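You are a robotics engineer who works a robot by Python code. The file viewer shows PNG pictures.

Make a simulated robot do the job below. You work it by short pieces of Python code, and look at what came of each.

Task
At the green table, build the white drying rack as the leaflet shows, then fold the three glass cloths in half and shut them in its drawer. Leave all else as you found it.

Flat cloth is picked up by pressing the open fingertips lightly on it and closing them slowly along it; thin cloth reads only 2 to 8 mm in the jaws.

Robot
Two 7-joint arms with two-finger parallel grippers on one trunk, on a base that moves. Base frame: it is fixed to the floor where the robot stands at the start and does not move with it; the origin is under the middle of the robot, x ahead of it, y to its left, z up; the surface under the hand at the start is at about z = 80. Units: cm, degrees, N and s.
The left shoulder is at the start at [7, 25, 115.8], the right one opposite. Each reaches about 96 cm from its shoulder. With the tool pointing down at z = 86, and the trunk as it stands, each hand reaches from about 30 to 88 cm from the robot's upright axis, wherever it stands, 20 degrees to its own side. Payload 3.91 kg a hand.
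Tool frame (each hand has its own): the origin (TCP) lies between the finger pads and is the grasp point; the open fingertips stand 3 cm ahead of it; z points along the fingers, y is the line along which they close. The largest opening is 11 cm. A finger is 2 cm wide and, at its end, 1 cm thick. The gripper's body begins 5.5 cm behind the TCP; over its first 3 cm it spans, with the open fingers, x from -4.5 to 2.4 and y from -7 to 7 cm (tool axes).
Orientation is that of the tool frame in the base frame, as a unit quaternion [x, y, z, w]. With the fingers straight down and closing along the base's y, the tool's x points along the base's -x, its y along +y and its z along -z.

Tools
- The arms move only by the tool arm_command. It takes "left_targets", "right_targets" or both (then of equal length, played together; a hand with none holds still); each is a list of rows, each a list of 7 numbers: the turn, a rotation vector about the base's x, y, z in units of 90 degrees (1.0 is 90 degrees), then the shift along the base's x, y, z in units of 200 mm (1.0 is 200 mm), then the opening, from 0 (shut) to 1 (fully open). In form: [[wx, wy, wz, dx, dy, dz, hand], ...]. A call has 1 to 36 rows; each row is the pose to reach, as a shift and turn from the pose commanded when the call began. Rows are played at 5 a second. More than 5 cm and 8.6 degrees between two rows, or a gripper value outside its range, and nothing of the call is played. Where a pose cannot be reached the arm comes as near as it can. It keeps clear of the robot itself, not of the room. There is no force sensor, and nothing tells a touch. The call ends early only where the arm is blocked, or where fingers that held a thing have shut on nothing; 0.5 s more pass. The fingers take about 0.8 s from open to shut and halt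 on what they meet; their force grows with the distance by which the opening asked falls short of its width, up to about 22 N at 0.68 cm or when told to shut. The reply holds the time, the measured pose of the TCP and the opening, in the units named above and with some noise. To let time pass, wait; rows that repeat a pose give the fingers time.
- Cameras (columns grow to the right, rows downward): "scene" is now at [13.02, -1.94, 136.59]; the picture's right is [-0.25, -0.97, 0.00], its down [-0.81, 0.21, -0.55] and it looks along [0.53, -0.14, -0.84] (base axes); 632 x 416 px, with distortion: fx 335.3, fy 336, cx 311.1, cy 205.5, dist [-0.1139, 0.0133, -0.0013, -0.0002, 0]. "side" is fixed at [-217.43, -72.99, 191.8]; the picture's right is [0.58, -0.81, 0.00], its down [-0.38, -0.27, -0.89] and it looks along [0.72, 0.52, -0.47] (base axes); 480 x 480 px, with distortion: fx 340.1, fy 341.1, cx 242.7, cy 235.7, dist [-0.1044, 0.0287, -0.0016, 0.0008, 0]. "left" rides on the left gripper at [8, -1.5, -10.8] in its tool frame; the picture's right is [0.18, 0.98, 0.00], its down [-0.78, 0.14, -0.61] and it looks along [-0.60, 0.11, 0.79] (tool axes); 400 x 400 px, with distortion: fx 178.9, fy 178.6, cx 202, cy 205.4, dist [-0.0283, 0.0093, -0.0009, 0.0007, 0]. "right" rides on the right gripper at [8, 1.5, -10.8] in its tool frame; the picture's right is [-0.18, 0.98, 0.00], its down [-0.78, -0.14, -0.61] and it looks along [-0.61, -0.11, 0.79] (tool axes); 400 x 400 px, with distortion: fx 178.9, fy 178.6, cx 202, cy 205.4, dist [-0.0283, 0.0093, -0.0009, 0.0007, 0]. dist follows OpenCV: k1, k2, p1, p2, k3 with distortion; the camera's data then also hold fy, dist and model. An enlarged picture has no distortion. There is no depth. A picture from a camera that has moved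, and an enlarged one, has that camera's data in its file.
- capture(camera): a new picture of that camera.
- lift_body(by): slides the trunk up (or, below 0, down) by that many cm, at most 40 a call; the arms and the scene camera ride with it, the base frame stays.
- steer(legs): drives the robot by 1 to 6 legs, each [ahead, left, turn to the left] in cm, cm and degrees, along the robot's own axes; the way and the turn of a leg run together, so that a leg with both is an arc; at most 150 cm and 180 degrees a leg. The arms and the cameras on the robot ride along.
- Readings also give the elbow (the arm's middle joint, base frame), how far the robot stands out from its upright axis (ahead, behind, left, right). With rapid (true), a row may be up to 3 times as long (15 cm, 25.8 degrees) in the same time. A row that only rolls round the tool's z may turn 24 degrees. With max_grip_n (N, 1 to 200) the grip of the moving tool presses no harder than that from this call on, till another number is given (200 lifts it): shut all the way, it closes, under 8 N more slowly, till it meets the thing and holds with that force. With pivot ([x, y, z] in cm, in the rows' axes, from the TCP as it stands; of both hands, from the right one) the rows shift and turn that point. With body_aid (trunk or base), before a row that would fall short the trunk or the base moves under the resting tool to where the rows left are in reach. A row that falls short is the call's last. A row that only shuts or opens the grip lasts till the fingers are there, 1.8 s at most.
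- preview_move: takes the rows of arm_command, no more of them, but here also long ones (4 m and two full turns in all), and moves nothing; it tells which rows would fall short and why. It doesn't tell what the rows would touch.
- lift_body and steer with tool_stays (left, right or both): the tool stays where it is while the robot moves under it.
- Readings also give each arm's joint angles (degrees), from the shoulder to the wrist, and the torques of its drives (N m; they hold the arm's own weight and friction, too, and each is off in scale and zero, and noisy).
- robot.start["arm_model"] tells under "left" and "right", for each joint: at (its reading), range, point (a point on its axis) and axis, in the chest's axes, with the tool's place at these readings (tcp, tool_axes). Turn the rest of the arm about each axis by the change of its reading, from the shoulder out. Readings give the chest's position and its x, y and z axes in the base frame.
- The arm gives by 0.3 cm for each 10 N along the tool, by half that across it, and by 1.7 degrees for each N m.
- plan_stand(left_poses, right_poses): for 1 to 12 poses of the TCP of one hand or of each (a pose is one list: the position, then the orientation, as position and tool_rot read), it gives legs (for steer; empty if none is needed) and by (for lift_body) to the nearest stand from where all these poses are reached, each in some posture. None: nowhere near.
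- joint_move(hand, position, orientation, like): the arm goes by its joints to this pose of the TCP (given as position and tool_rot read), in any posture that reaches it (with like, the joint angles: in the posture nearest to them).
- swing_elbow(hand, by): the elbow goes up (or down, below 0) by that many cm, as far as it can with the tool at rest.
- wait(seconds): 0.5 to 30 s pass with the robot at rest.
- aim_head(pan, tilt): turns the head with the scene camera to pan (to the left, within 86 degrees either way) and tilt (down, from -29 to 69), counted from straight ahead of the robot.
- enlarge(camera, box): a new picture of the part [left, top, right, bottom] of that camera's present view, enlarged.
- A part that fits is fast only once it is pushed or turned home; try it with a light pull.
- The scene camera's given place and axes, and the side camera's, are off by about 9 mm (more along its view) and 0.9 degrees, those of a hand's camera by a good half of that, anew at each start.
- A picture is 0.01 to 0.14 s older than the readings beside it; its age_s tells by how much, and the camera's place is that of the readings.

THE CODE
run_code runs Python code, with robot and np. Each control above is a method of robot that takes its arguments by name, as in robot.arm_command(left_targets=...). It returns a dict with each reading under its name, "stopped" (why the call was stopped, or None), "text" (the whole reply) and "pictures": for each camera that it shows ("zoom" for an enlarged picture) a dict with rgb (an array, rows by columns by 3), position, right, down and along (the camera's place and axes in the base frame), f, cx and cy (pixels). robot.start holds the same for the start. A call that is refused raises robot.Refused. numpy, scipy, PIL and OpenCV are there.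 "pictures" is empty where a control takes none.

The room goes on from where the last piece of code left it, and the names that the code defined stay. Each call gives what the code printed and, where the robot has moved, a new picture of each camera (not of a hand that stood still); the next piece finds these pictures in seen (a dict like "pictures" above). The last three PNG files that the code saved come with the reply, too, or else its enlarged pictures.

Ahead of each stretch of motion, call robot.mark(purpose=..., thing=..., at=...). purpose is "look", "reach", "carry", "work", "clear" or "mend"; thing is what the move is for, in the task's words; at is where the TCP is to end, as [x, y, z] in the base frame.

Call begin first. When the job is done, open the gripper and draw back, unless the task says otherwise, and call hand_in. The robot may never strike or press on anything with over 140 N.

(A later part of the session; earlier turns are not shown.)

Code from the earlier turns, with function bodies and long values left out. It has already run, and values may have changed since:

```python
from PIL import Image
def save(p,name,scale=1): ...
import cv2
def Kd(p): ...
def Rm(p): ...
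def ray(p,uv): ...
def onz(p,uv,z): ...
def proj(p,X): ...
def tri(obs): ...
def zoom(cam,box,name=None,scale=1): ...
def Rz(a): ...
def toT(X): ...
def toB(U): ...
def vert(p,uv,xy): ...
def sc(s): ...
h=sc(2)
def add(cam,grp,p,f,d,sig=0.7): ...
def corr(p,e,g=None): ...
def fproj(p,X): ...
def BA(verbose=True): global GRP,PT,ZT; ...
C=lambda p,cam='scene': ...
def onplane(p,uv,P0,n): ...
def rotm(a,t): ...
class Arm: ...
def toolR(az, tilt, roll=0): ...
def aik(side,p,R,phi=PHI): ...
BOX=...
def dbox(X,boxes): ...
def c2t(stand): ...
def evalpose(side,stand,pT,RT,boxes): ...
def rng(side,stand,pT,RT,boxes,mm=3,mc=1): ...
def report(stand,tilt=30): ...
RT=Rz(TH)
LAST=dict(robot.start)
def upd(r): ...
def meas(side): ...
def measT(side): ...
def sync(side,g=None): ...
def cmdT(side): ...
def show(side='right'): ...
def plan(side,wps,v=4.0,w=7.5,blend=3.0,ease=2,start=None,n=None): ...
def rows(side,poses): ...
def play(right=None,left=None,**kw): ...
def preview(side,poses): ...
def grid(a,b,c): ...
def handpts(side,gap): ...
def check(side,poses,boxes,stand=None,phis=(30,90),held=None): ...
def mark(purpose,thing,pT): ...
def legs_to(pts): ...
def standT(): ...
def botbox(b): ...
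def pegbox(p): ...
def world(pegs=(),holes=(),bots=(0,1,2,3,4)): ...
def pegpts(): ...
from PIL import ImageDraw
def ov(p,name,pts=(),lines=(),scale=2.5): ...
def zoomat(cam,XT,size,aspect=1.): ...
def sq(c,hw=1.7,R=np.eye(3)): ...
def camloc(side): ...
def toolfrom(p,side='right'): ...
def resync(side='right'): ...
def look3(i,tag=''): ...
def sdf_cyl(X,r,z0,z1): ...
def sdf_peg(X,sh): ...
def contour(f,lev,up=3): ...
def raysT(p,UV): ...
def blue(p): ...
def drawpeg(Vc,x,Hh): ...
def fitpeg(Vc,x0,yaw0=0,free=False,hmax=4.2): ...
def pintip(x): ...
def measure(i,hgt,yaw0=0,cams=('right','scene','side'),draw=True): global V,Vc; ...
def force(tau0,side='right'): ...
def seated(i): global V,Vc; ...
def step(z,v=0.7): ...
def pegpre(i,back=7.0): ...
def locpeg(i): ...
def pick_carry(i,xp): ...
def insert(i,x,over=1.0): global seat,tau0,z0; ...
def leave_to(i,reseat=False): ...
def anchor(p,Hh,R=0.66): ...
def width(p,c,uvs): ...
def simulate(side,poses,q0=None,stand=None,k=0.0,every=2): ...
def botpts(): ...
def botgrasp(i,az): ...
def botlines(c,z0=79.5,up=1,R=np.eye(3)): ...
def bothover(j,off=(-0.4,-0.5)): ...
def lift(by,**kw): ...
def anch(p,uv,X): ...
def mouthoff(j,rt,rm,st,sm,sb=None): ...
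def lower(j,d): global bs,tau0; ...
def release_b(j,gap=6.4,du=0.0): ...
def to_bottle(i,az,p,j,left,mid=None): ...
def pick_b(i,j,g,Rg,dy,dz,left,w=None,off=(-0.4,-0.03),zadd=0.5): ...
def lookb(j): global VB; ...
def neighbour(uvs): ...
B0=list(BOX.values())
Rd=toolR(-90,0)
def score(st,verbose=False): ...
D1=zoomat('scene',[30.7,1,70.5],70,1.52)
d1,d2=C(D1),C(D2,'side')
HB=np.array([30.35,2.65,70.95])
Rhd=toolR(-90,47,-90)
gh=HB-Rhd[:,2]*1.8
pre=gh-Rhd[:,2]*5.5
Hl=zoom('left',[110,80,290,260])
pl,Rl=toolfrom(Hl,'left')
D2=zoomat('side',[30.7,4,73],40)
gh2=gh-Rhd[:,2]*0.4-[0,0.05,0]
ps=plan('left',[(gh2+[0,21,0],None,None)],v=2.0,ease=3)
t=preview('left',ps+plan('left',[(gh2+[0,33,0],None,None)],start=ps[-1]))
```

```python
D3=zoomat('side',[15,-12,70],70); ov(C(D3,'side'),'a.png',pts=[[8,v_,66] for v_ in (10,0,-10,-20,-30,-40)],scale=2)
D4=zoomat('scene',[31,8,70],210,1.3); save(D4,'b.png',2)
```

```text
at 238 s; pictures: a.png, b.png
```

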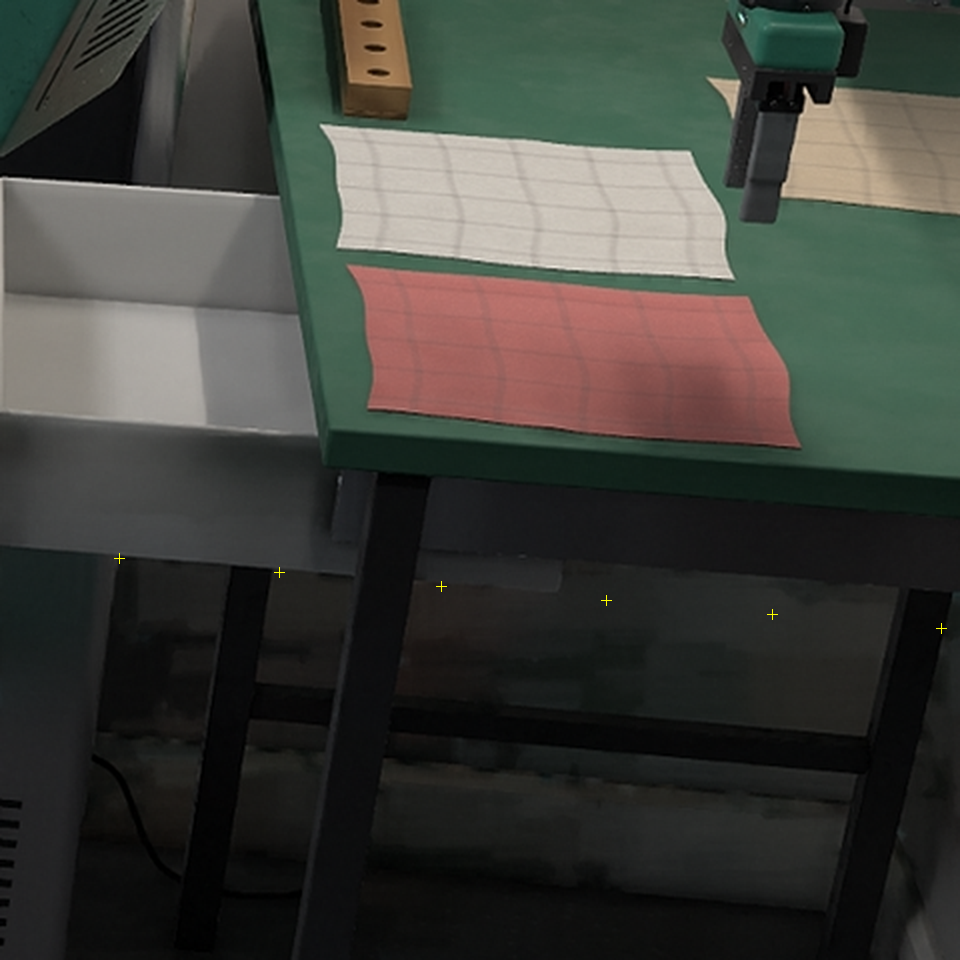

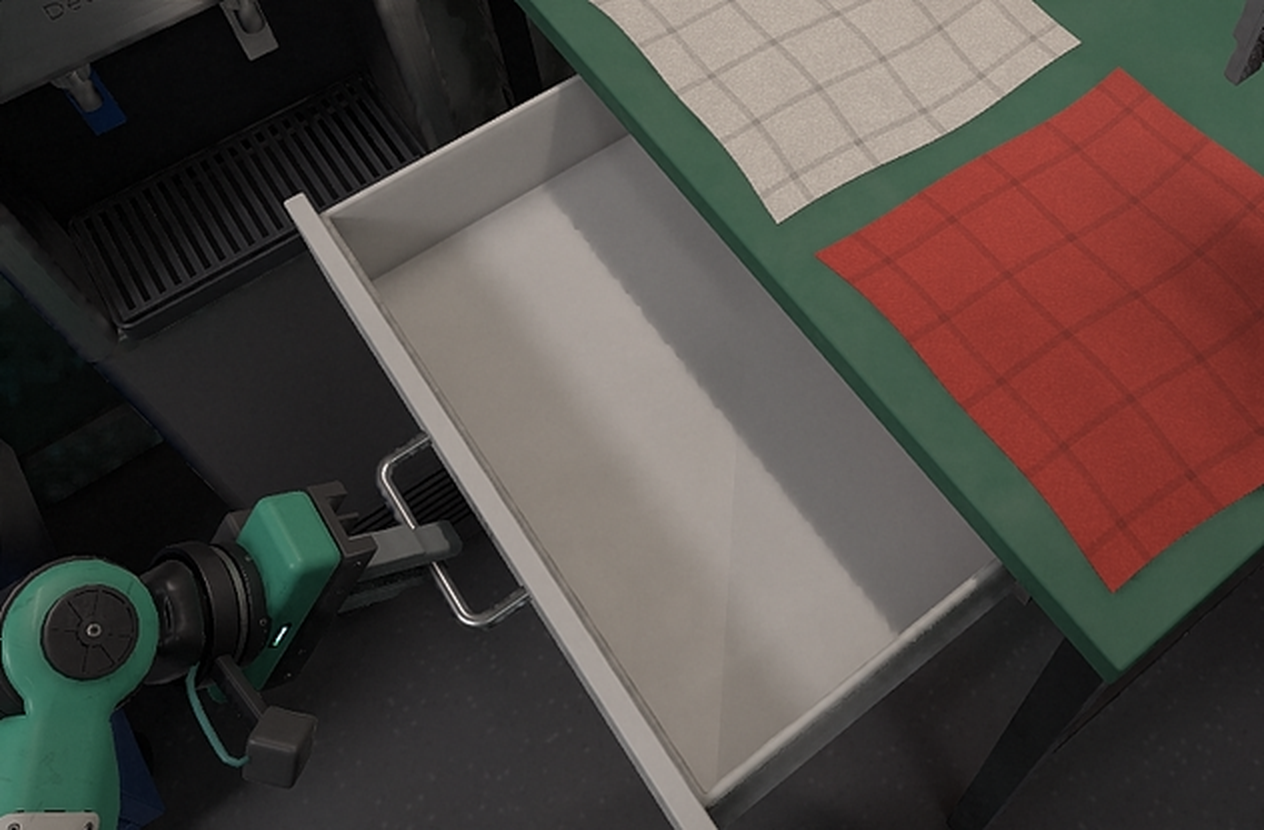

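```python
for dv in (25,27,29,30.5,32):
    tauL=np.array(LAST['left_joint torques'])
    ps=plan('left',[(gh2+[0,dv,0],None,None)],v=1.2,ease=1); play(left=ps); e=measT('left')[0]-cmdT('left')[0]; F=force(tauL,'left'); print(dv,e,F,LAST['left_finger_gap'])
    if e[1]<-0.15 or LAST['stopped'] or np.linalg.norm(F)>10: break
show('left')
```

```text
25 [-0.04  0.04  0.19] [0.65 1.74 0.75] 0.98
27 [-0.05  0.07  0.21] [-1.34  2.51  2.08] 0.98
29 [-0.05  0.06  0.22] [ 1.79 -0.12 -3.5 ] 0.98
30.5 [-0.02  0.02  0.23] [-0.78  0.27  0.13] 0.98
32 [-0.02  0.1   0.24] [-1.48  1.23  1.01] 0.98
left t 243.1 p [30.33 36.31 72.69] err [-0.02  0.1   0.24] rot err [-0.77 -0.11 -0.35] gap 0.98 elbow [-3.4  65.73 87.42] q [-22.  16.   6. 111.  62. -72.  17.] tau [-0.77, 6.23, 2.09, 6.56, -0.35, -0.24, -0.1] chest z 123.8 stopped None
at 243 s; pictures: scene, left, side
```

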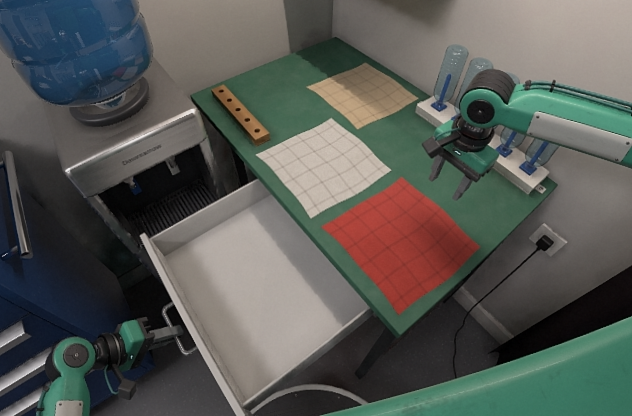

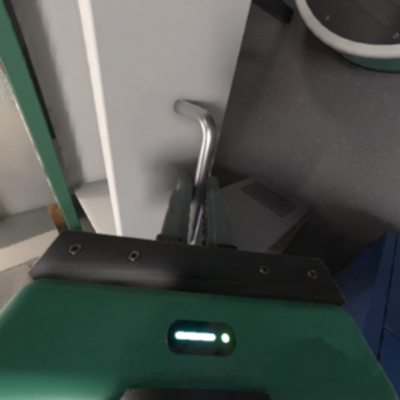

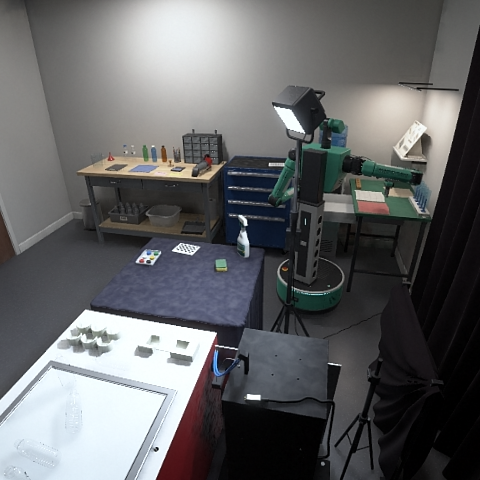

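```python
D5=zoomat('scene',[31,14,70],240,1.2); save(D5,'a.png',2)
D6=zoomat('side',[25,8,72],70); save(D6,'b.png',2)
```

```text
at 243 s; pictures: a.png, b.png
```

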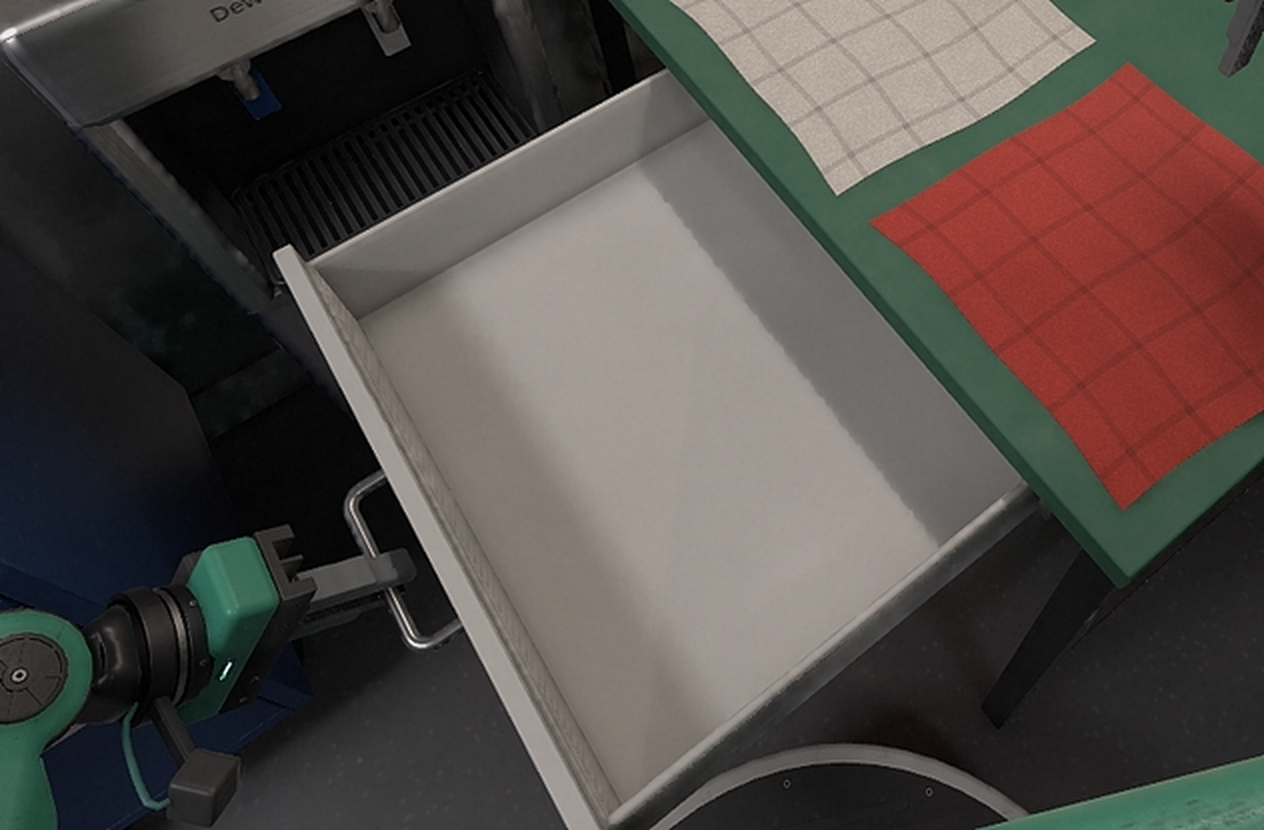

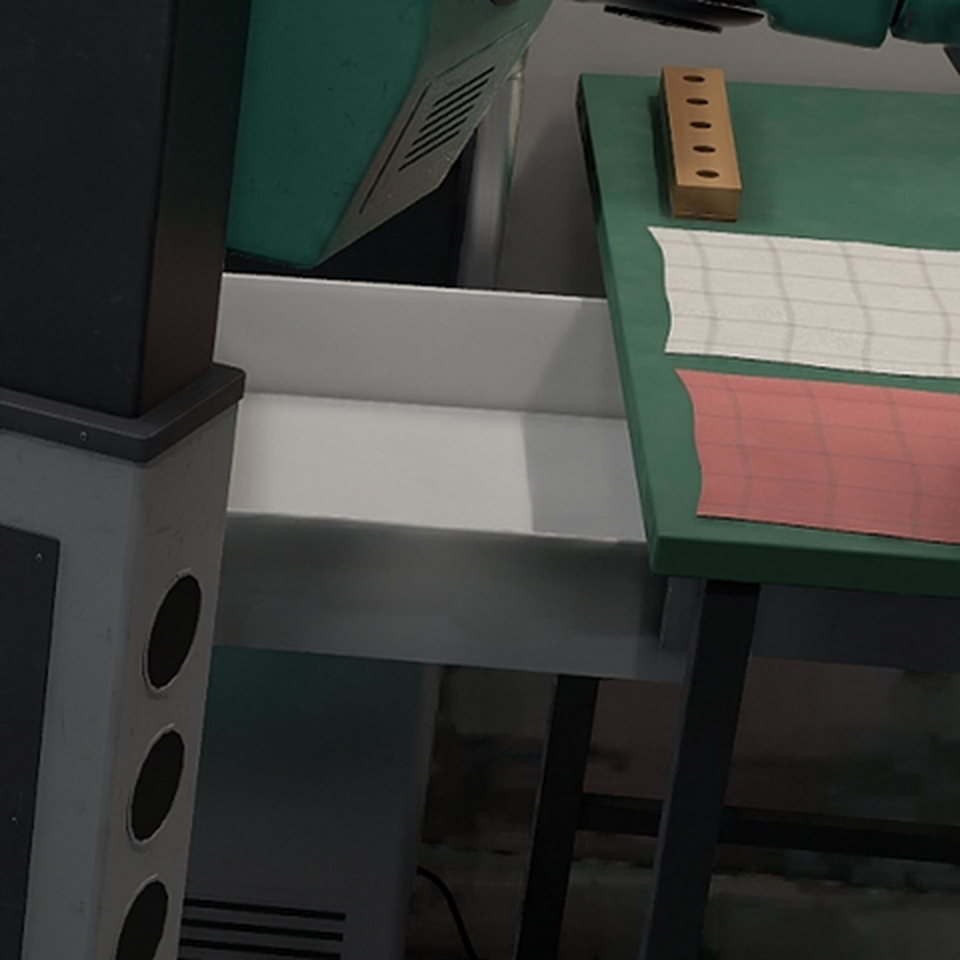

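```python
d5,d6=C(D5),C(D6,'side')
def lineint(p,a,q,b):
    "a line along v seen in two pictures -> its (u,z)"
    A=[];B=[]
    for pp,uv in ((p,a),(q,b)):
        o,v=ray(pp,h(*uv)); o=toT(o); v=RT.T@v; A.append([v[2],-v[0]]); B.append(v[2]*o[0]-v[0]*o[2])
    return np.linalg.solve(A,B)
print('far floor edge',lineint(d5,(500,240),d6,(420,405))); print('far top',lineint(d5,(490,170),d6,(420,287))); print('near top',lineint(d5,(820,647),d6,(420,525)))
zf=lineint(d5,(500,240),d6,(420,405))[1]
print(toT(onz(d5,h(358,319),zf)),toT(onz(d5,h(316,266),75.3)),toT(onz(d5,h(612,816),75.3)),toT(onz(d5,h(273,252),76.5)),toT(onz(d5,h(291,245),76.5)))
S5=robot.capture(camera='scene')['pictures']['scene']
def topview(p,u0,u1,v0,v1,z,name=None,res=20,pts=()):
    "rectified: u up, v to the left"
    U,Vv=np.meshgrid(np.arange(u1,u0,-1/res),np.arange(v1,v0,-1/res),indexing='ij'); uv=fproj(p,toB(np.stack([U,Vv,np.full(U.shape,z)],-1))).astype(np.float32)
    im=cv2.remap(p['rgb'],uv[...,0],uv[...,1],cv2.INTER_CUBIC)
    if name:
        I=Image.fromarray(im); d=ImageDraw.Draw(I)
        for u in range(int(np.ceil(u0/5))*5,int(u1)+1,5): y=(u1-u)*res; d.line([0,y,8,y],fill='yellow'); d.text((10,y-5),str(u),fill='yellow')
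        for v in range(int(np.ceil(v0/5))*5,int(v1)+1,5): x=(v1-v)*res; d.line([x,0,x,8],fill='yellow'); d.text((x-6,10),str(v),fill='yellow')
        for X in pts: x,y=(v1-X[1])*res,(u1-X[0])*res; d.line([x-5,y,x+5,y],fill='yellow'); d.line([x,y-5,x,y+5],fill='yellow')
        I.save(name)
    return im
Tz=zoomat('scene',[28,-16,79.6],215,1.2); im=topview(C(Tz),0,60,-34,2,79.65,'a.png',res=16)
```

```text
far floor edge [51.86 66.52]
far top [51.65 75.6 ]
near top [ 8.84 75.29]
[52.03 29.33 66.52] [51.77 29.28 75.3 ] [ 8.82 29.25 75.3 ] [53.82 31.21 76.5 ] [53.61 29.95 76.5 ]
at 243 s; pictures: a.png
```

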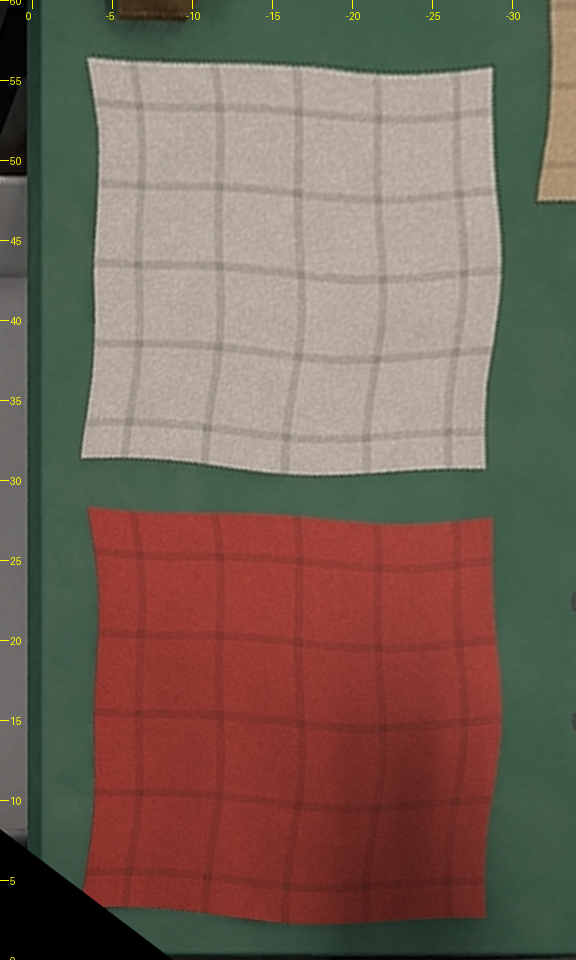

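```python
BOX.update(dfloor=((8,-6,65),(52.7,30,66.5)),dnear=((8,-6,65),(8.9,30,75.4)),dfar=((51.8,-6,65),(52.7,30,75.4)),dfront=((7,29.3,65),(54,31.2,76.5)),handle=((23.8,31,70.4),(37,35.2,71.5)))
BOX['table']=((0.3,-61.2,76.7),(92.5,-.7,79.5)); B0=list(BOX.values())
def both(wl,wr,**kw):
    a=plan('left',wl,**kw); b=plan('right',wr,**kw); n=max(len(a),len(b))
    return plan('left',wl,n=n,**kw),plan('right',wr,n=n,**kw)
def preview2(pl,pr):
    k=int(np.ceil(len(pl)/36)); return robot.preview_move(left_targets=rows('left',pl[::-1][::k][::-1]),right_targets=rows('right',pr[::-1][::k][::-1]))['text']
p,R,_=cmdT('left'); p=p+[0,0,.2]
mark('clear','drawer handle',p-R[:,2]*5); play(left=[(p,R,.27),(p,R,.27)])
GAP=5.2/11; PL=np.array([15.4,-6.7,86.5]); PR=np.array([14.85,-26.5,86.5])
pl,pr=both([(p-R[:,2]*4.5,None,None,2.5),([29,38,86],toolR(-90,32,-70),.35),([21,14,90],toolR(-90,8,-20),GAP),(PL+[0,2,2],Rd,GAP),(PL,Rd,GAP,2.5)],[(PR,Rd,GAP)],v=4.6,w=8)
t=preview2(pl,pr); print(t); check('left',pl[2:],world(bots=()),phis=(0,95)); q=simulate('left',pl,k=.05,every=3)
print(preview2(pl+[(PL-[0,0,4.3],Rd,0)],pr+[(PR-[0,0,4.3],Rd,0)]))
```

```text
every row is in reach
18 rows {'fing': (3.0, 'handle', 0), 'body': (11.0, 'dfront', 0), 'cam': (14.6, 'dfront', 0), 'wrist': (13.5, 'cab', 0), 'arm': (4.0, 0, 12), 'lim': (9, 5)}
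0 [30.35 36.63 73.05] phi 30.0 q [-21  16   6 111  61 -73  18] E [-3. 66. 87.] m 33.0
3 [29.89 38.99 79.21] phi 40.0 q [-23  25   6 122  61 -76  24] E [-1. 71. 90.] m 22.0
6 [28.07 35.19 86.43] phi 40.0 q [-12  33  -7 134  51 -88  32] E [ 7. 72. 91.] m 10.0
9 [24.7  25.1  88.15] phi 30.0 q [   8   25  -32  133   39 -105   30] E [16. 62. 88.] m 10.0
12 [21.36 15.04 89.7 ] phi 35.0 q [  29   15  -55  123   38 -113   30] E [25. 50. 90.] m 2.0
15 [17.67  2.89 89.11] phi 40.0 q [  41    0  -68  103   41 -111   25] E [26. 37. 94.] m 4.0
18 [15.4  -6.29 86.91] phi 40.0 q [  45  -13  -71   82   40 -106   14] E [23. 29. 97.] m 9.0
19 [15.4 -6.7 86.5] phi 40.0 q [  45  -14  -71   81   40 -106   14] E [23. 29. 97.] m 9.0
every row is in reach
at 244 s; pictures: scene, left, side
```

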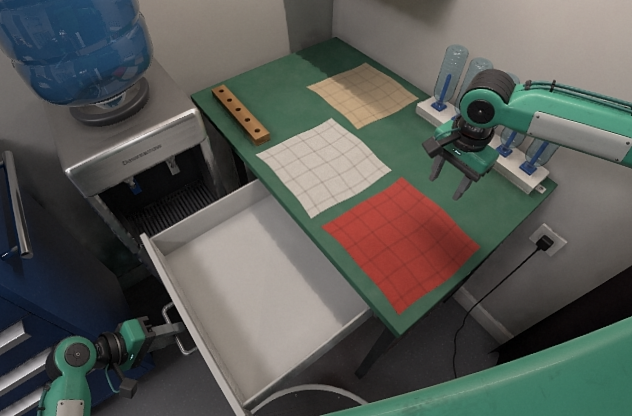

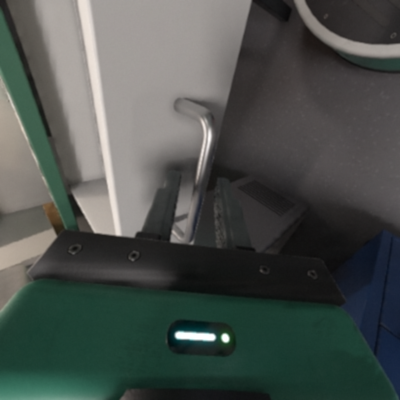

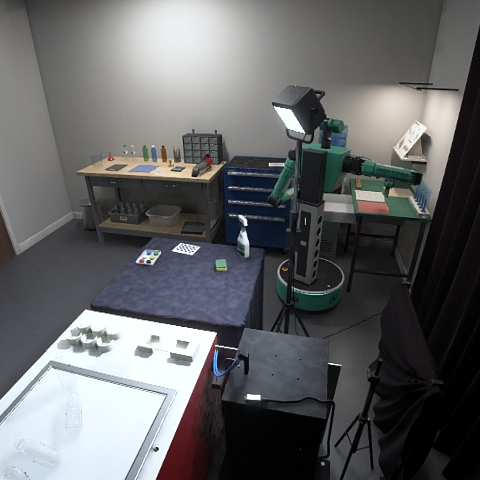

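```python
mark('reach','red glass cloth',[15.1,-16.6,82.5]); play(left=pl,right=pr); show('left'); show()
def handtop(side,c,name,z=79.65):
    P=C(robot.capture(camera=side)['pictures'][side],side); P=C(zoom(side,[40,0,360,260]),side); pm=measT(side)[0]
    topview(P,c[0]-14,c[0]+14,c[1]-9,c[1]+11,z,name,res=24,pts=[pm,pm+[2.6,0,0],pm-[2.6,0,0]])
def join(names,out):
    import os
    ims=[Image.open(n).copy() for n in names]; W=Image.new('RGB',(sum(i.width for i in ims)+10*(len(ims)-1),max(i.height for i in ims))); x=0
    for i,n in zip(ims,names): W.paste(i,(x,0)); x+=i.width+10; os.remove(n)
    W.save(out)
handtop('left',PL,'l.png'); handtop('right',PR,'r.png'); join(['l.png','r.png'],'a.png')
D=zoomat('side',[15,-16,84],50); pts=[measT(s_)[0]+measT(s_)[1]@[0,y,3] for s_ in('left','right') for y in(-2.6,2.6)]; ov(C(D,'side'),'b.png',pts=pts,scale=2)
```

```text
left t 249.6 p [15.37 -6.59 86.55] err [-0.03  0.11  0.05] rot err [-0.1   0.35 -0.17] gap 5.16 elbow [ 28.16  28.36 101.9 ] q [ 55. -11. -82.  82.  54. -97.  23.] tau [17.1, -5.59, 6.5, 6.17, 0.2, -0.1, 0.03] chest z 123.8 stopped None
right t 249.6 p [ 14.91 -26.5   86.5 ] err [0.06 0.   0.  ] rot err [-0.13  0.19  0.4 ] gap 5.13 elbow [-19.68 -34.27 116.78] q [ 65.  68. -87. 108.  74. -74. 106.] tau [11.89, 7.62, 6.76, 3.01, -0.12, 0.09, -0.12] chest z 123.8 stopped None
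at 250 s; pictures: scene, right, left, side, a.png, b.png
```

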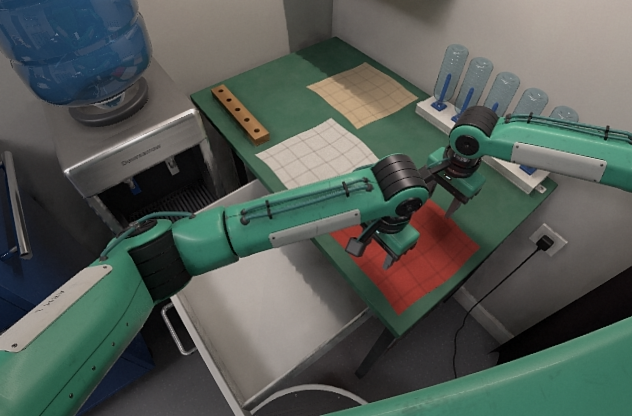

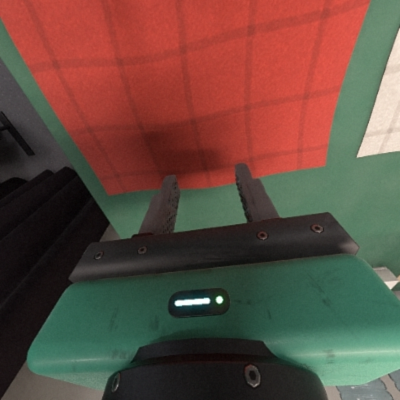

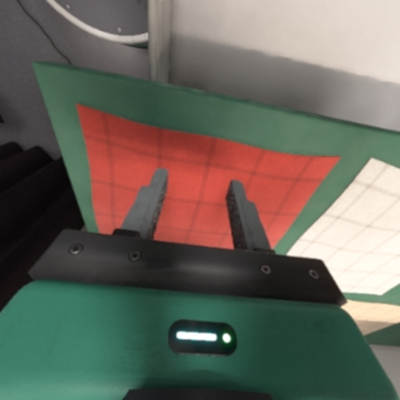

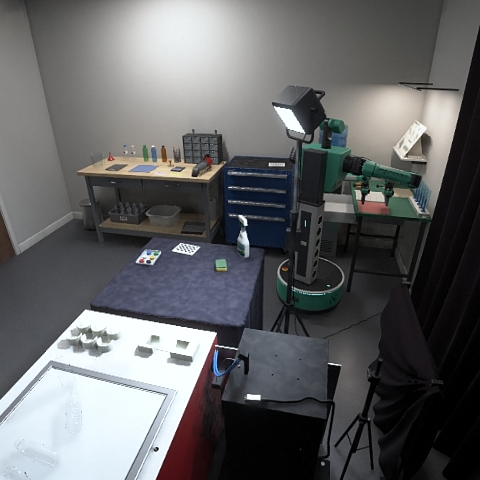

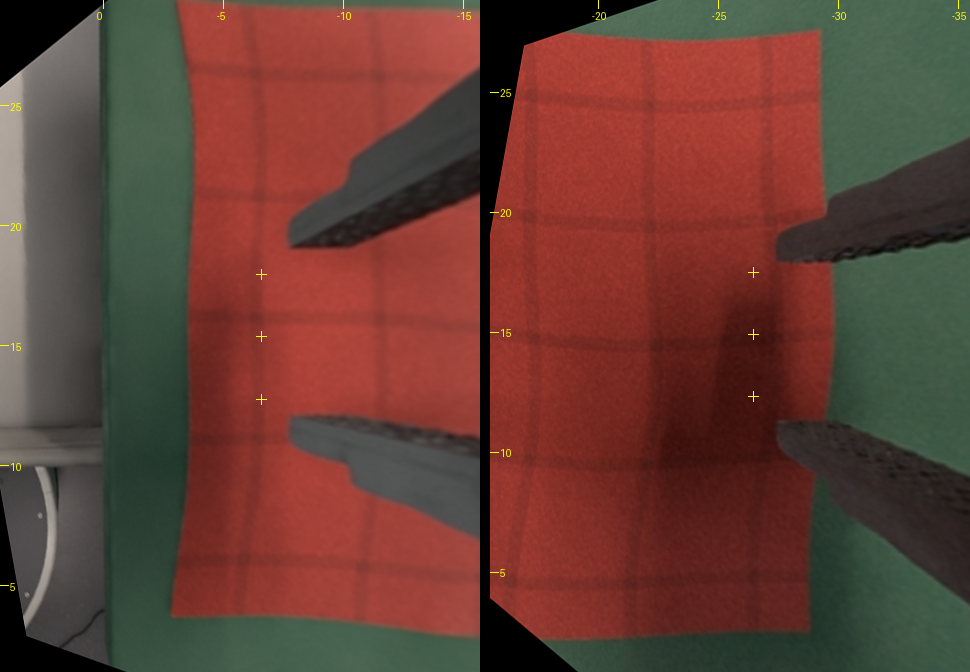

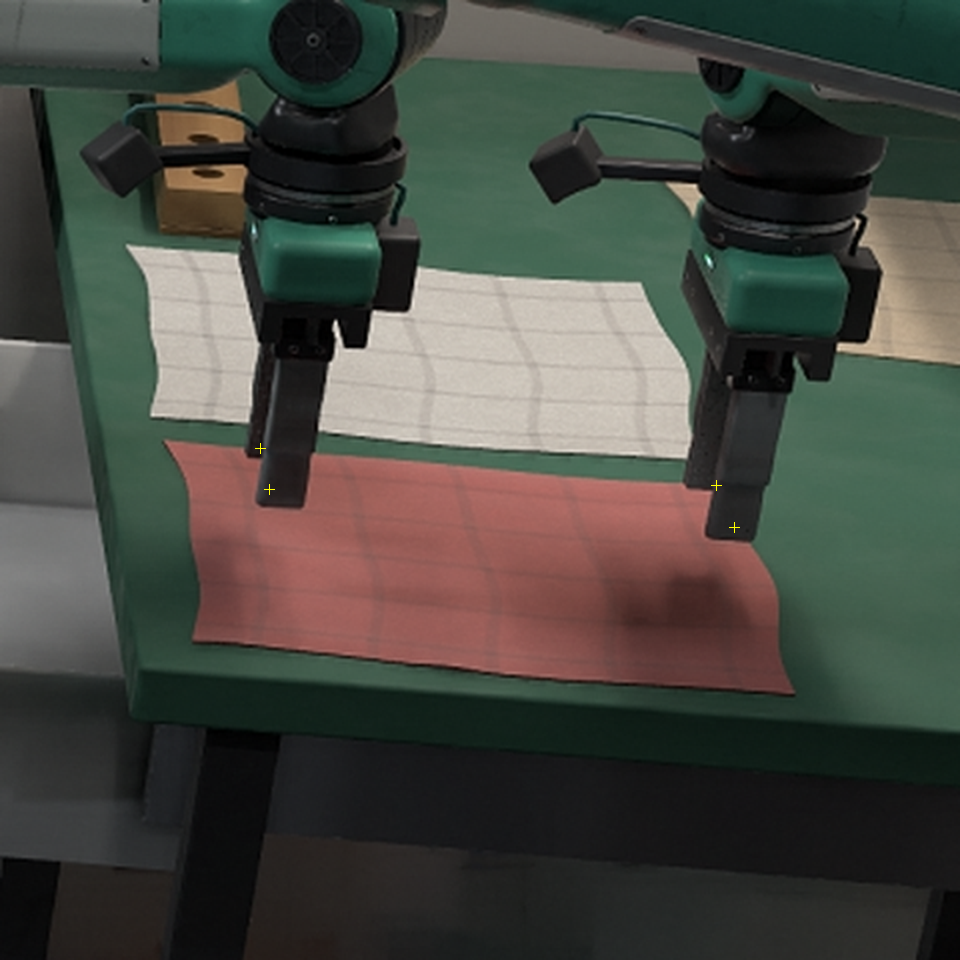

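```python
tauL=np.array(LAST['left_joint torques']); tauR=np.array(LAST['right_joint torques'])
PL=np.array([16.15,-6.5,82.75]); PR=np.array([14.6,-26.7,82.5])
pl,pr=both([(PL+[0,0,1.8],Rd,GAP,1.2),(PL,Rd,GAP,.5)],[(PR+[0,0,1.8],Rd,GAP,1.2),(PR,Rd,GAP,.5)],ease=1)
play(left=pl,right=pr); show('left'); show(); print(force(tauL,'left'),force(tauR))
```

```text
left t 251.3 p [16.15 -6.37 82.98] err [0.   0.13 0.23] rot err [-0.13  0.19 -0.17] gap 5.17 elbow [ 27.71  29.08 100.8 ] q [ 53. -10. -84.  79.  52. -94.  21.] tau [14.92, -6.88, 3.98, 5.21, 0.57, 0.0, -0.06] chest z 123.84 stopped None
right t 251.3 p [ 14.7  -26.71  83.02] err [ 0.1  -0.01  0.52] rot err [-0.32  0.06 -0.17] gap 5.14 elbow [-19.17 -34.06 115.49] q [ 62.  66. -88. 104.  72. -70. 106.] tau [7.69, 5.18, 3.47, 1.3, 0.26, 0.35, 0.07] chest z 123.84 stopped None
[-2.4  -0.12 -5.22] [  1.24   1.45 -10.95]
at 251 s; pictures: scene, right, left, side
```

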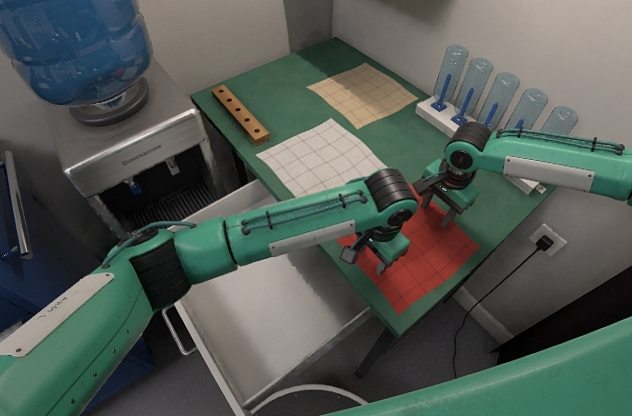

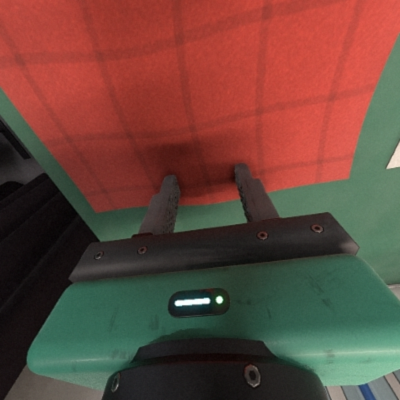

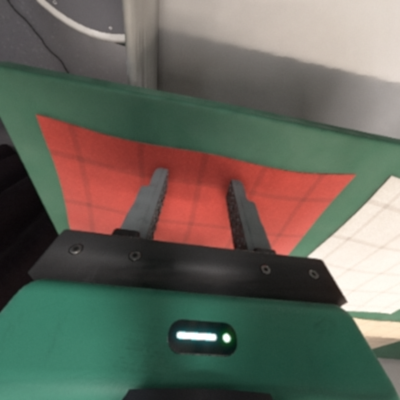

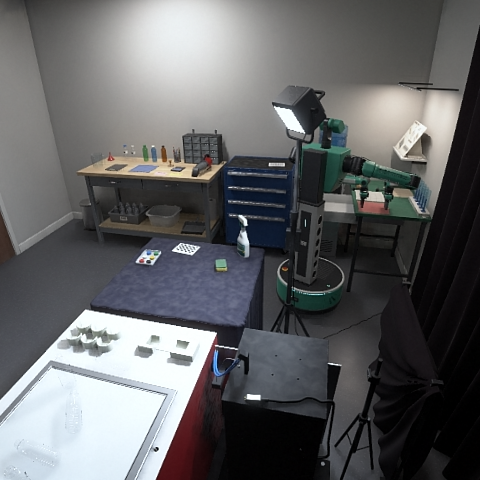

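```python
def pinch(PL,PR,g0=5.2):
    gs=list(np.arange(g0-.55,1.3,-.55)/11)+[0,0,0]
    return play(left=[(PL,CMD_R('left'),g) for g in gs],right=[(PR,CMD_R('right'),g) for g in gs],max_grip_n=200)
CMD_R=lambda s_:cmdT(s_)[1]
PR=PR+[0,0,.27]
mark('work','red glass cloth, pinched along its middle line',[15.4,-16.6,82.8]); pinch(PL,PR); show('left'); show()
save(zoomat('side',[15,-16,84],50),'a.png',2); save(zoom('left',[60,80,340,260]),'l.png',1.6); save(zoom('right',[60,60,340,260]),'r.png',1.6); join(['l.png','r.png'],'b.png')
```

```text
left t 258.5 p [16.1  -6.44 82.95] err [-0.05  0.06  0.2 ] rot err [ 0.13  0.22 -0.27] gap 0.23 elbow [ 27.68  29.   100.8 ] q [ 54. -10. -84.  79.  52. -94.  20.] tau [16.33, -5.71, 5.21, 4.5, 0.0, 0.17, -0.07] chest z 123.8 stopped None
right t 258.5 p [ 14.67 -26.69  83.02] err [0.07 0.01 0.25] rot err [-0.16 -0.38  0.24] gap 0.46 elbow [-19.35 -33.99 115.49] q [ 62.  67. -88. 105.  72. -70. 106.] tau [9.89, 7.59, 4.29, 1.73, -0.09, 0.04, -0.06] chest z 123.8 stopped None
at 259 s; pictures: scene, right, left, side, a.png, b.png
```

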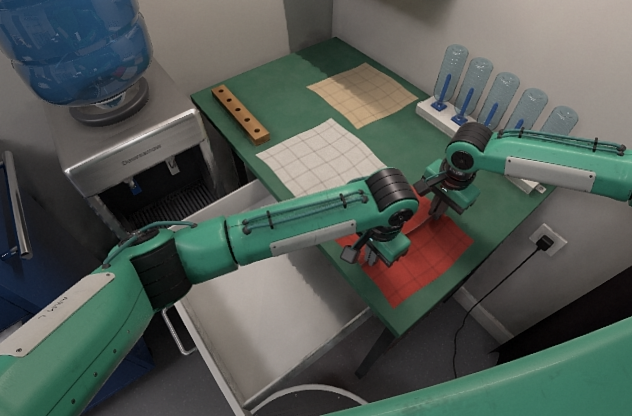

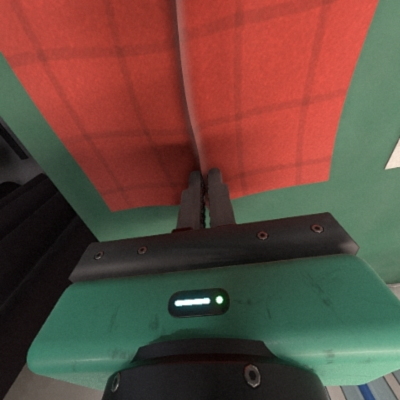

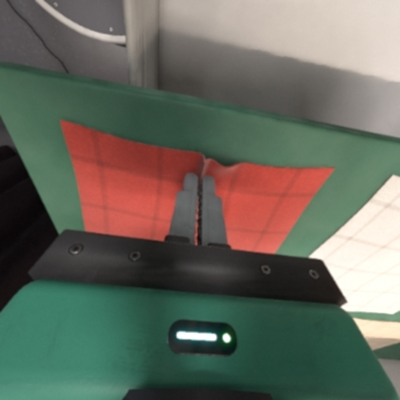

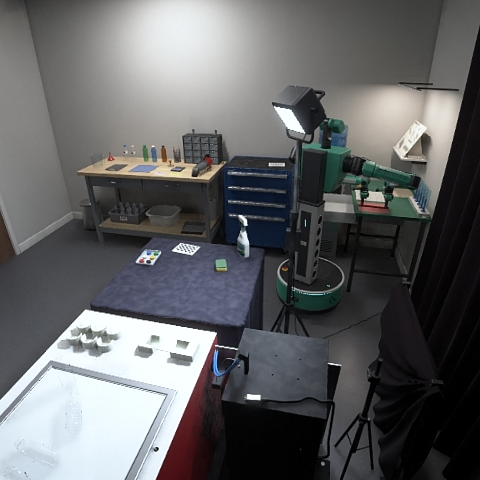

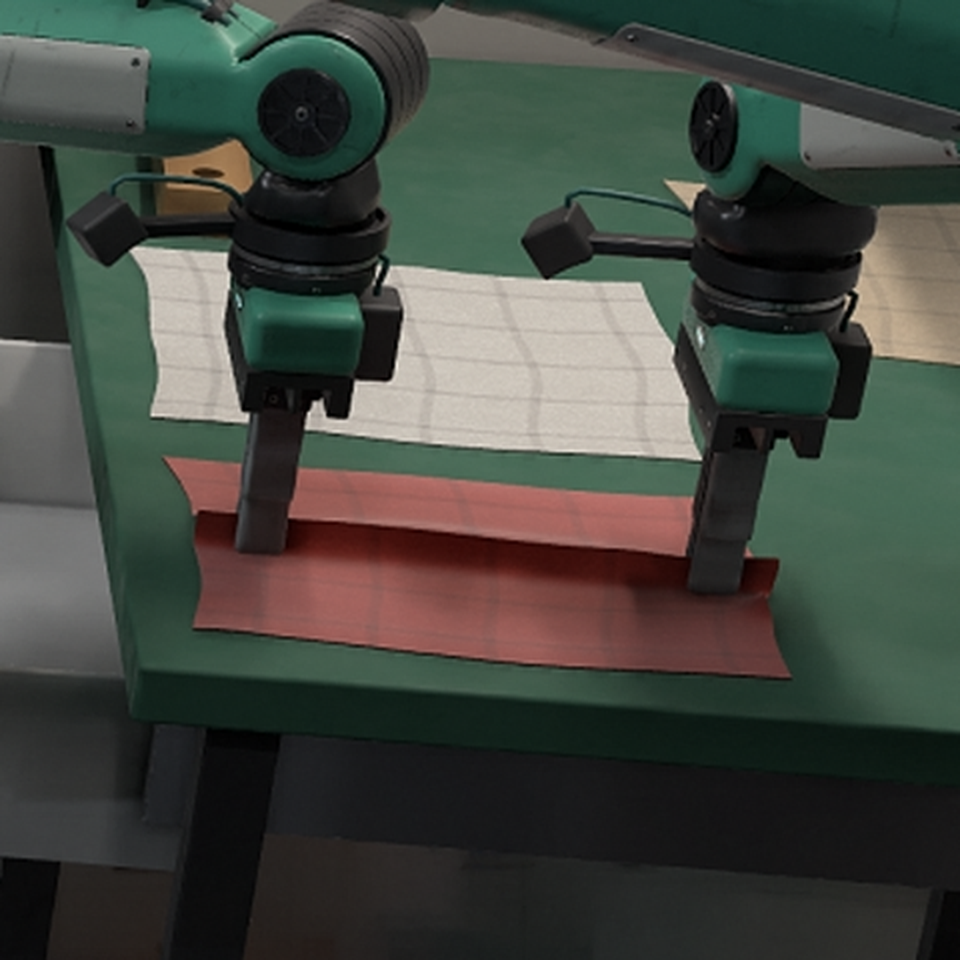

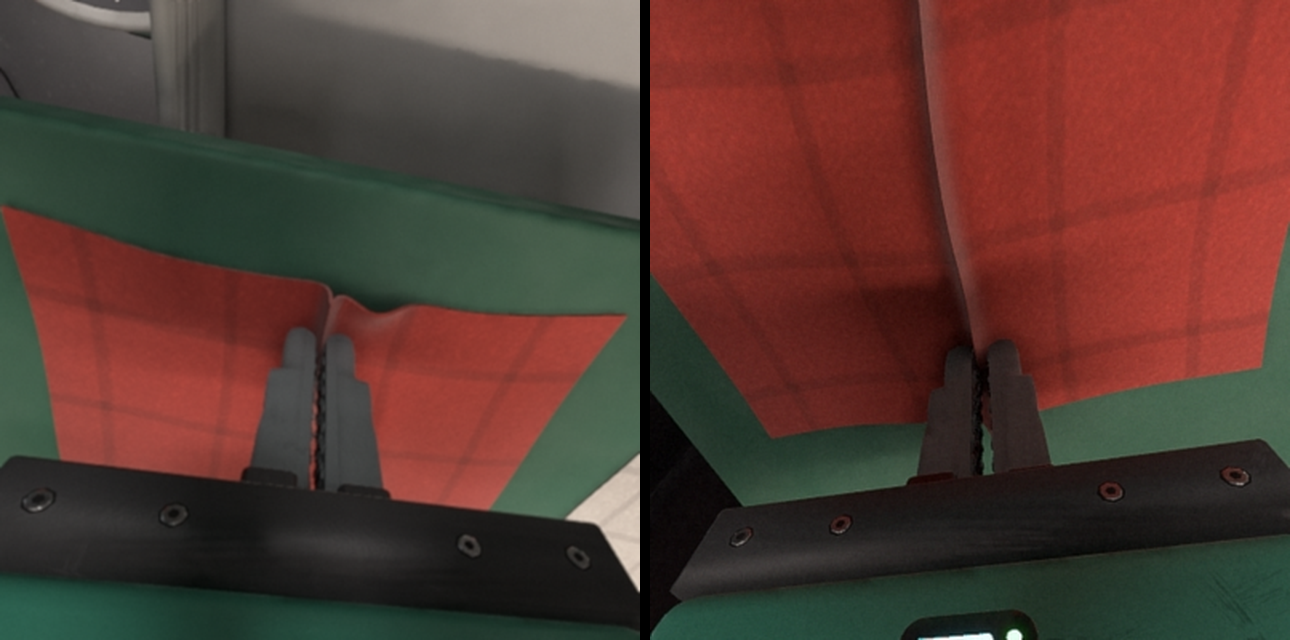

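```python
mark('work','red glass cloth, folded in half',[15.4,-16.6,96])
pl,pr=both([(PL+[-.1,0,13.2],None,None)],[(PR+[.1,0,13.2],None,None)],v=1.8,ease=2); print(preview2(pl,pr)); play(left=pl,right=pr); show('left'); show()
save(zoomat('side',[15,-16,88],50),'a.png',2); save(zoomat('scene',[15,-16,87],110,1.3),'b.png',2)
```

```text
every row is in reach
left t 260.9 p [16.09 -6.46 96.  ] err [0.04 0.04 0.05] rot err [ 0.03  0.16 -0.17] gap 0.23 elbow [ 32.08  26.84 109.79] q [ 69. -10. -83.  87.  68. -99.  29.] tau [18.14, -3.76, 7.62, 4.03, 0.32, -0.15, -0.12] chest z 123.79 stopped None
right t 260.9 p [ 14.73 -26.71  95.93] err [ 0.03 -0.01 -0.04] rot err [ 0.13 -0.19  0.24] gap 0.23 elbow [-21.45 -34.62 119.69] q [ 72.  72. -83. 113.  81. -83. 106.] tau [12.21, 4.28, 6.73, -0.27, -0.28, -0.07, -0.06] chest z 123.79 stopped None
at 263 s; pictures: scene, right, left, side, a.png, b.png
```

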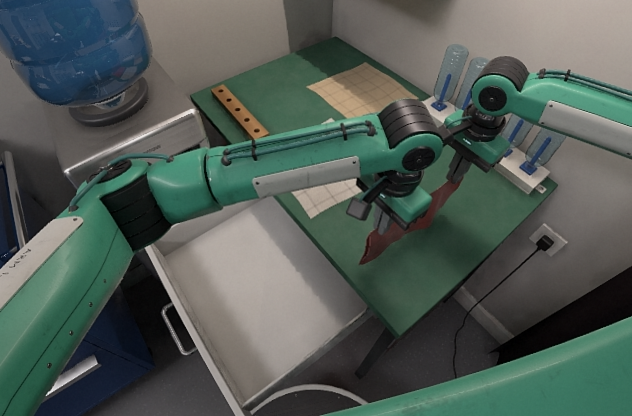

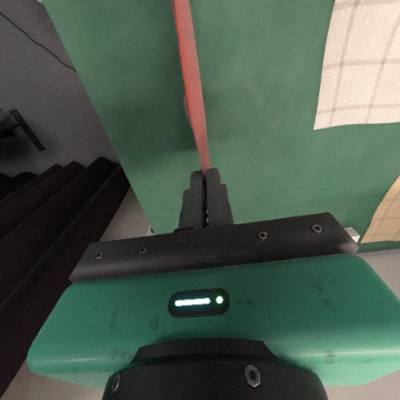

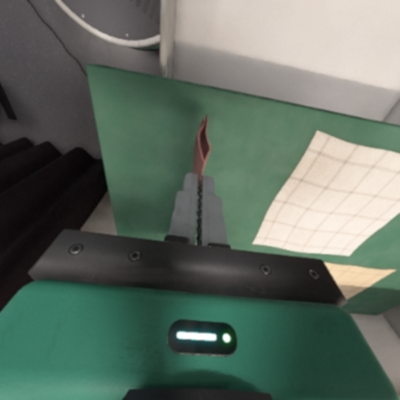

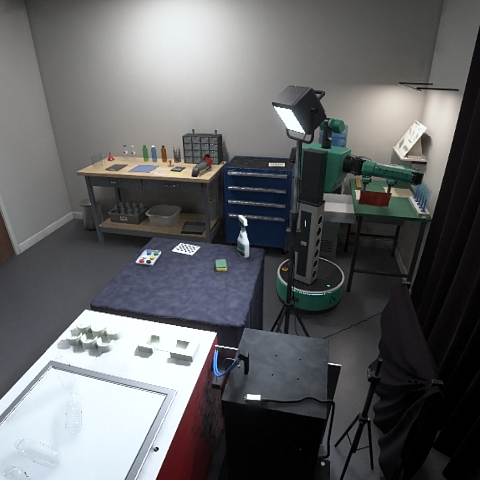

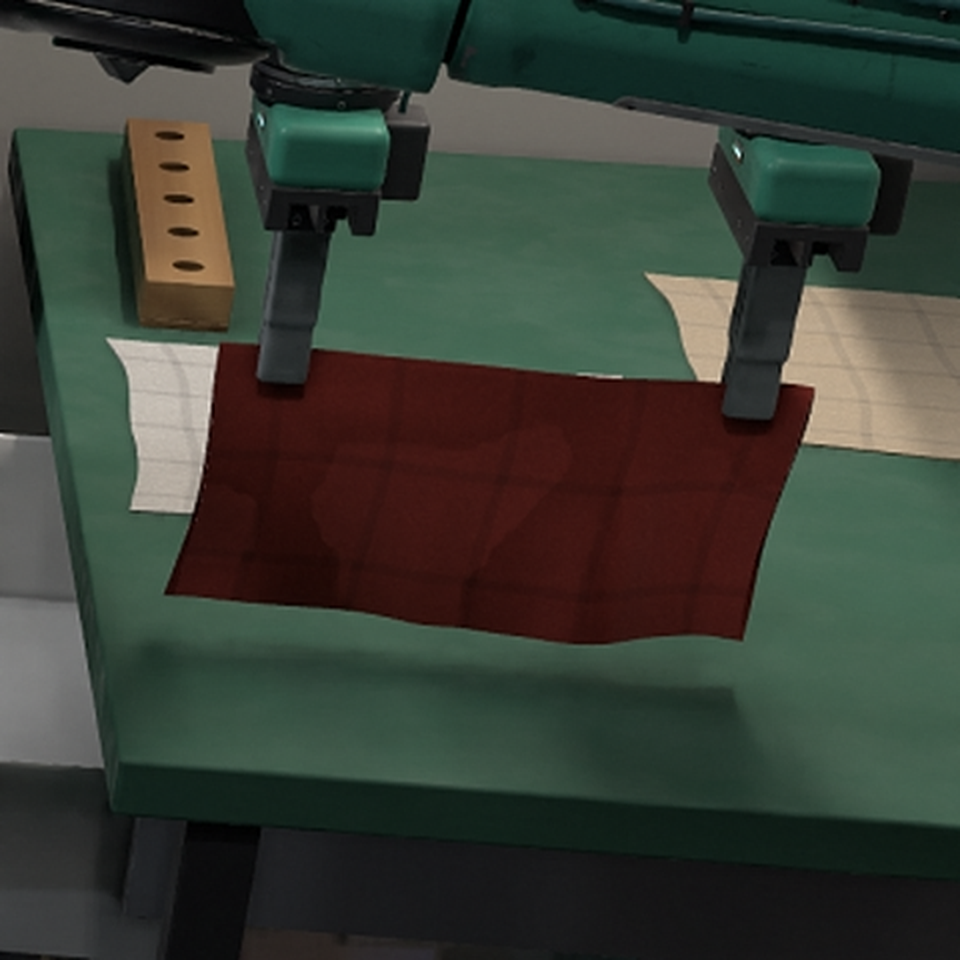

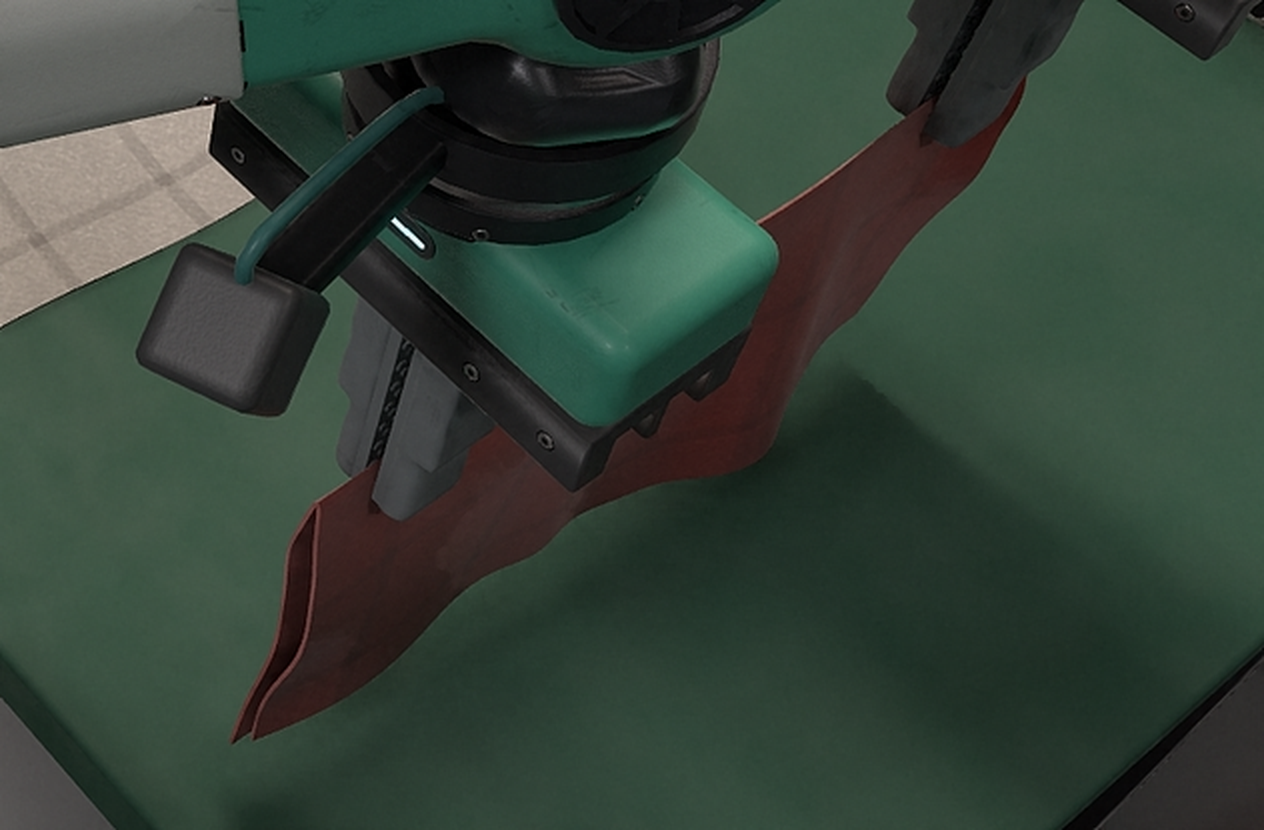

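```python
def leanR(base_tilt,lean):
    "tool down, camera to +v; lean>0: wrist toward +u"
    return rotm([0,1,0],np.radians(lean))@toolR(-90,base_tilt)
def tcp_for_tip(tip,R): return np.array(tip)-3*R[:,2]
def pair(u,v,z,lean=0,tr=0,g=None,sp=None):
    "fingertips of the right hand at (u,v,z); left at the same offset as when pinched"
    Rr=leanR(tr,lean); Rl=leanR(0,lean); e=() if sp is None else (sp,)
    return (tcp_for_tip(np.array([u,v,z])+DLR,Rl),Rl,g)+e,(tcp_for_tip([u,v,z],Rr),Rr,g)+e
def pairs(lst,**kw):
    W=[pair(*a) for a in lst]; return both([w[0] for w in W],[w[1] for w in W],**kw)
DLR=np.array([0.75,20.25,0.0])
pl,pr=pairs([(33,-9,93.2,0,2),(47,5,92.5,0,6),(49.5,5,86,0,6,None,2.5),(50,5,80,0,6,None,2)],v=3.3,ease=3)
t=preview2(pl,pr); print(t); W=world(bots=()); check('left',pl,W,phis=(40,100)); check('right',pr,W,phis=(40,120))
assert 'every' in t
mark('carry','red glass cloth',[50,15,83]); play(left=pl,right=pr); show('left'); show()
def drawerlook(u):
    pts=[measT(s_)[0]+measT(s_)[1]@[x,0,3] for s_ in('left','right') for x in(-1,1)]
    ov(C(zoomat('side',[u,12,76],50),'side'),'a.png',pts=pts,scale=1.6); ov(C(zoomat('scene',[u,15,72],140,1.3)),'b.png',pts=pts,scale=2)
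drawerlook(50)
```

```text
every row is in reach
23 rows {'fing': (4.6, 'dfar', 22), 'body': (3.3, 'cooler', 22), 'cam': (10.3, 'cooler', 22), 'wrist': (6.1, 'cooler', 22), 'arm': (6.1, 65, 22), 'lim': (14, 0)}
23 rows {'fing': (4.6, 'dfar', 22), 'body': (4.0, 'cooler', 22), 'cam': (8.0, 'cooler', 22), 'wrist': (6.8, 'cooler', 22), 'arm': (6.1, 95, 0), 'lim': (21, 22)}
left t 268.6 p [50.73 25.38 83.04] err [-0.02  0.13  0.04] rot err [-0.06  0.1  -0.11] gap 0.23 elbow [ 38.55  60.09 108.19] q [ 60.  39. -78.  89.  67. -82. -16.] tau [20.21, 3.26, 7.84, 3.58, 0.35, -0.09, 0.02] chest z 123.77 stopped None
right t 268.6 p [50.07  5.43 83.03] err [0.07 0.11 0.05] rot err [-0.14 -0.1  -0.13] gap 0.23 elbow [ 17.07  -8.18 110.41] q [ 70.  -1. -90.  51.  68. -81. 120.] tau [21.51, -2.79, 5.01, 2.24, -0.17, -0.11, -0.08] chest z 123.77 stopped None
at 271 s; pictures: scene, right, left, side, a.png, b.png
```

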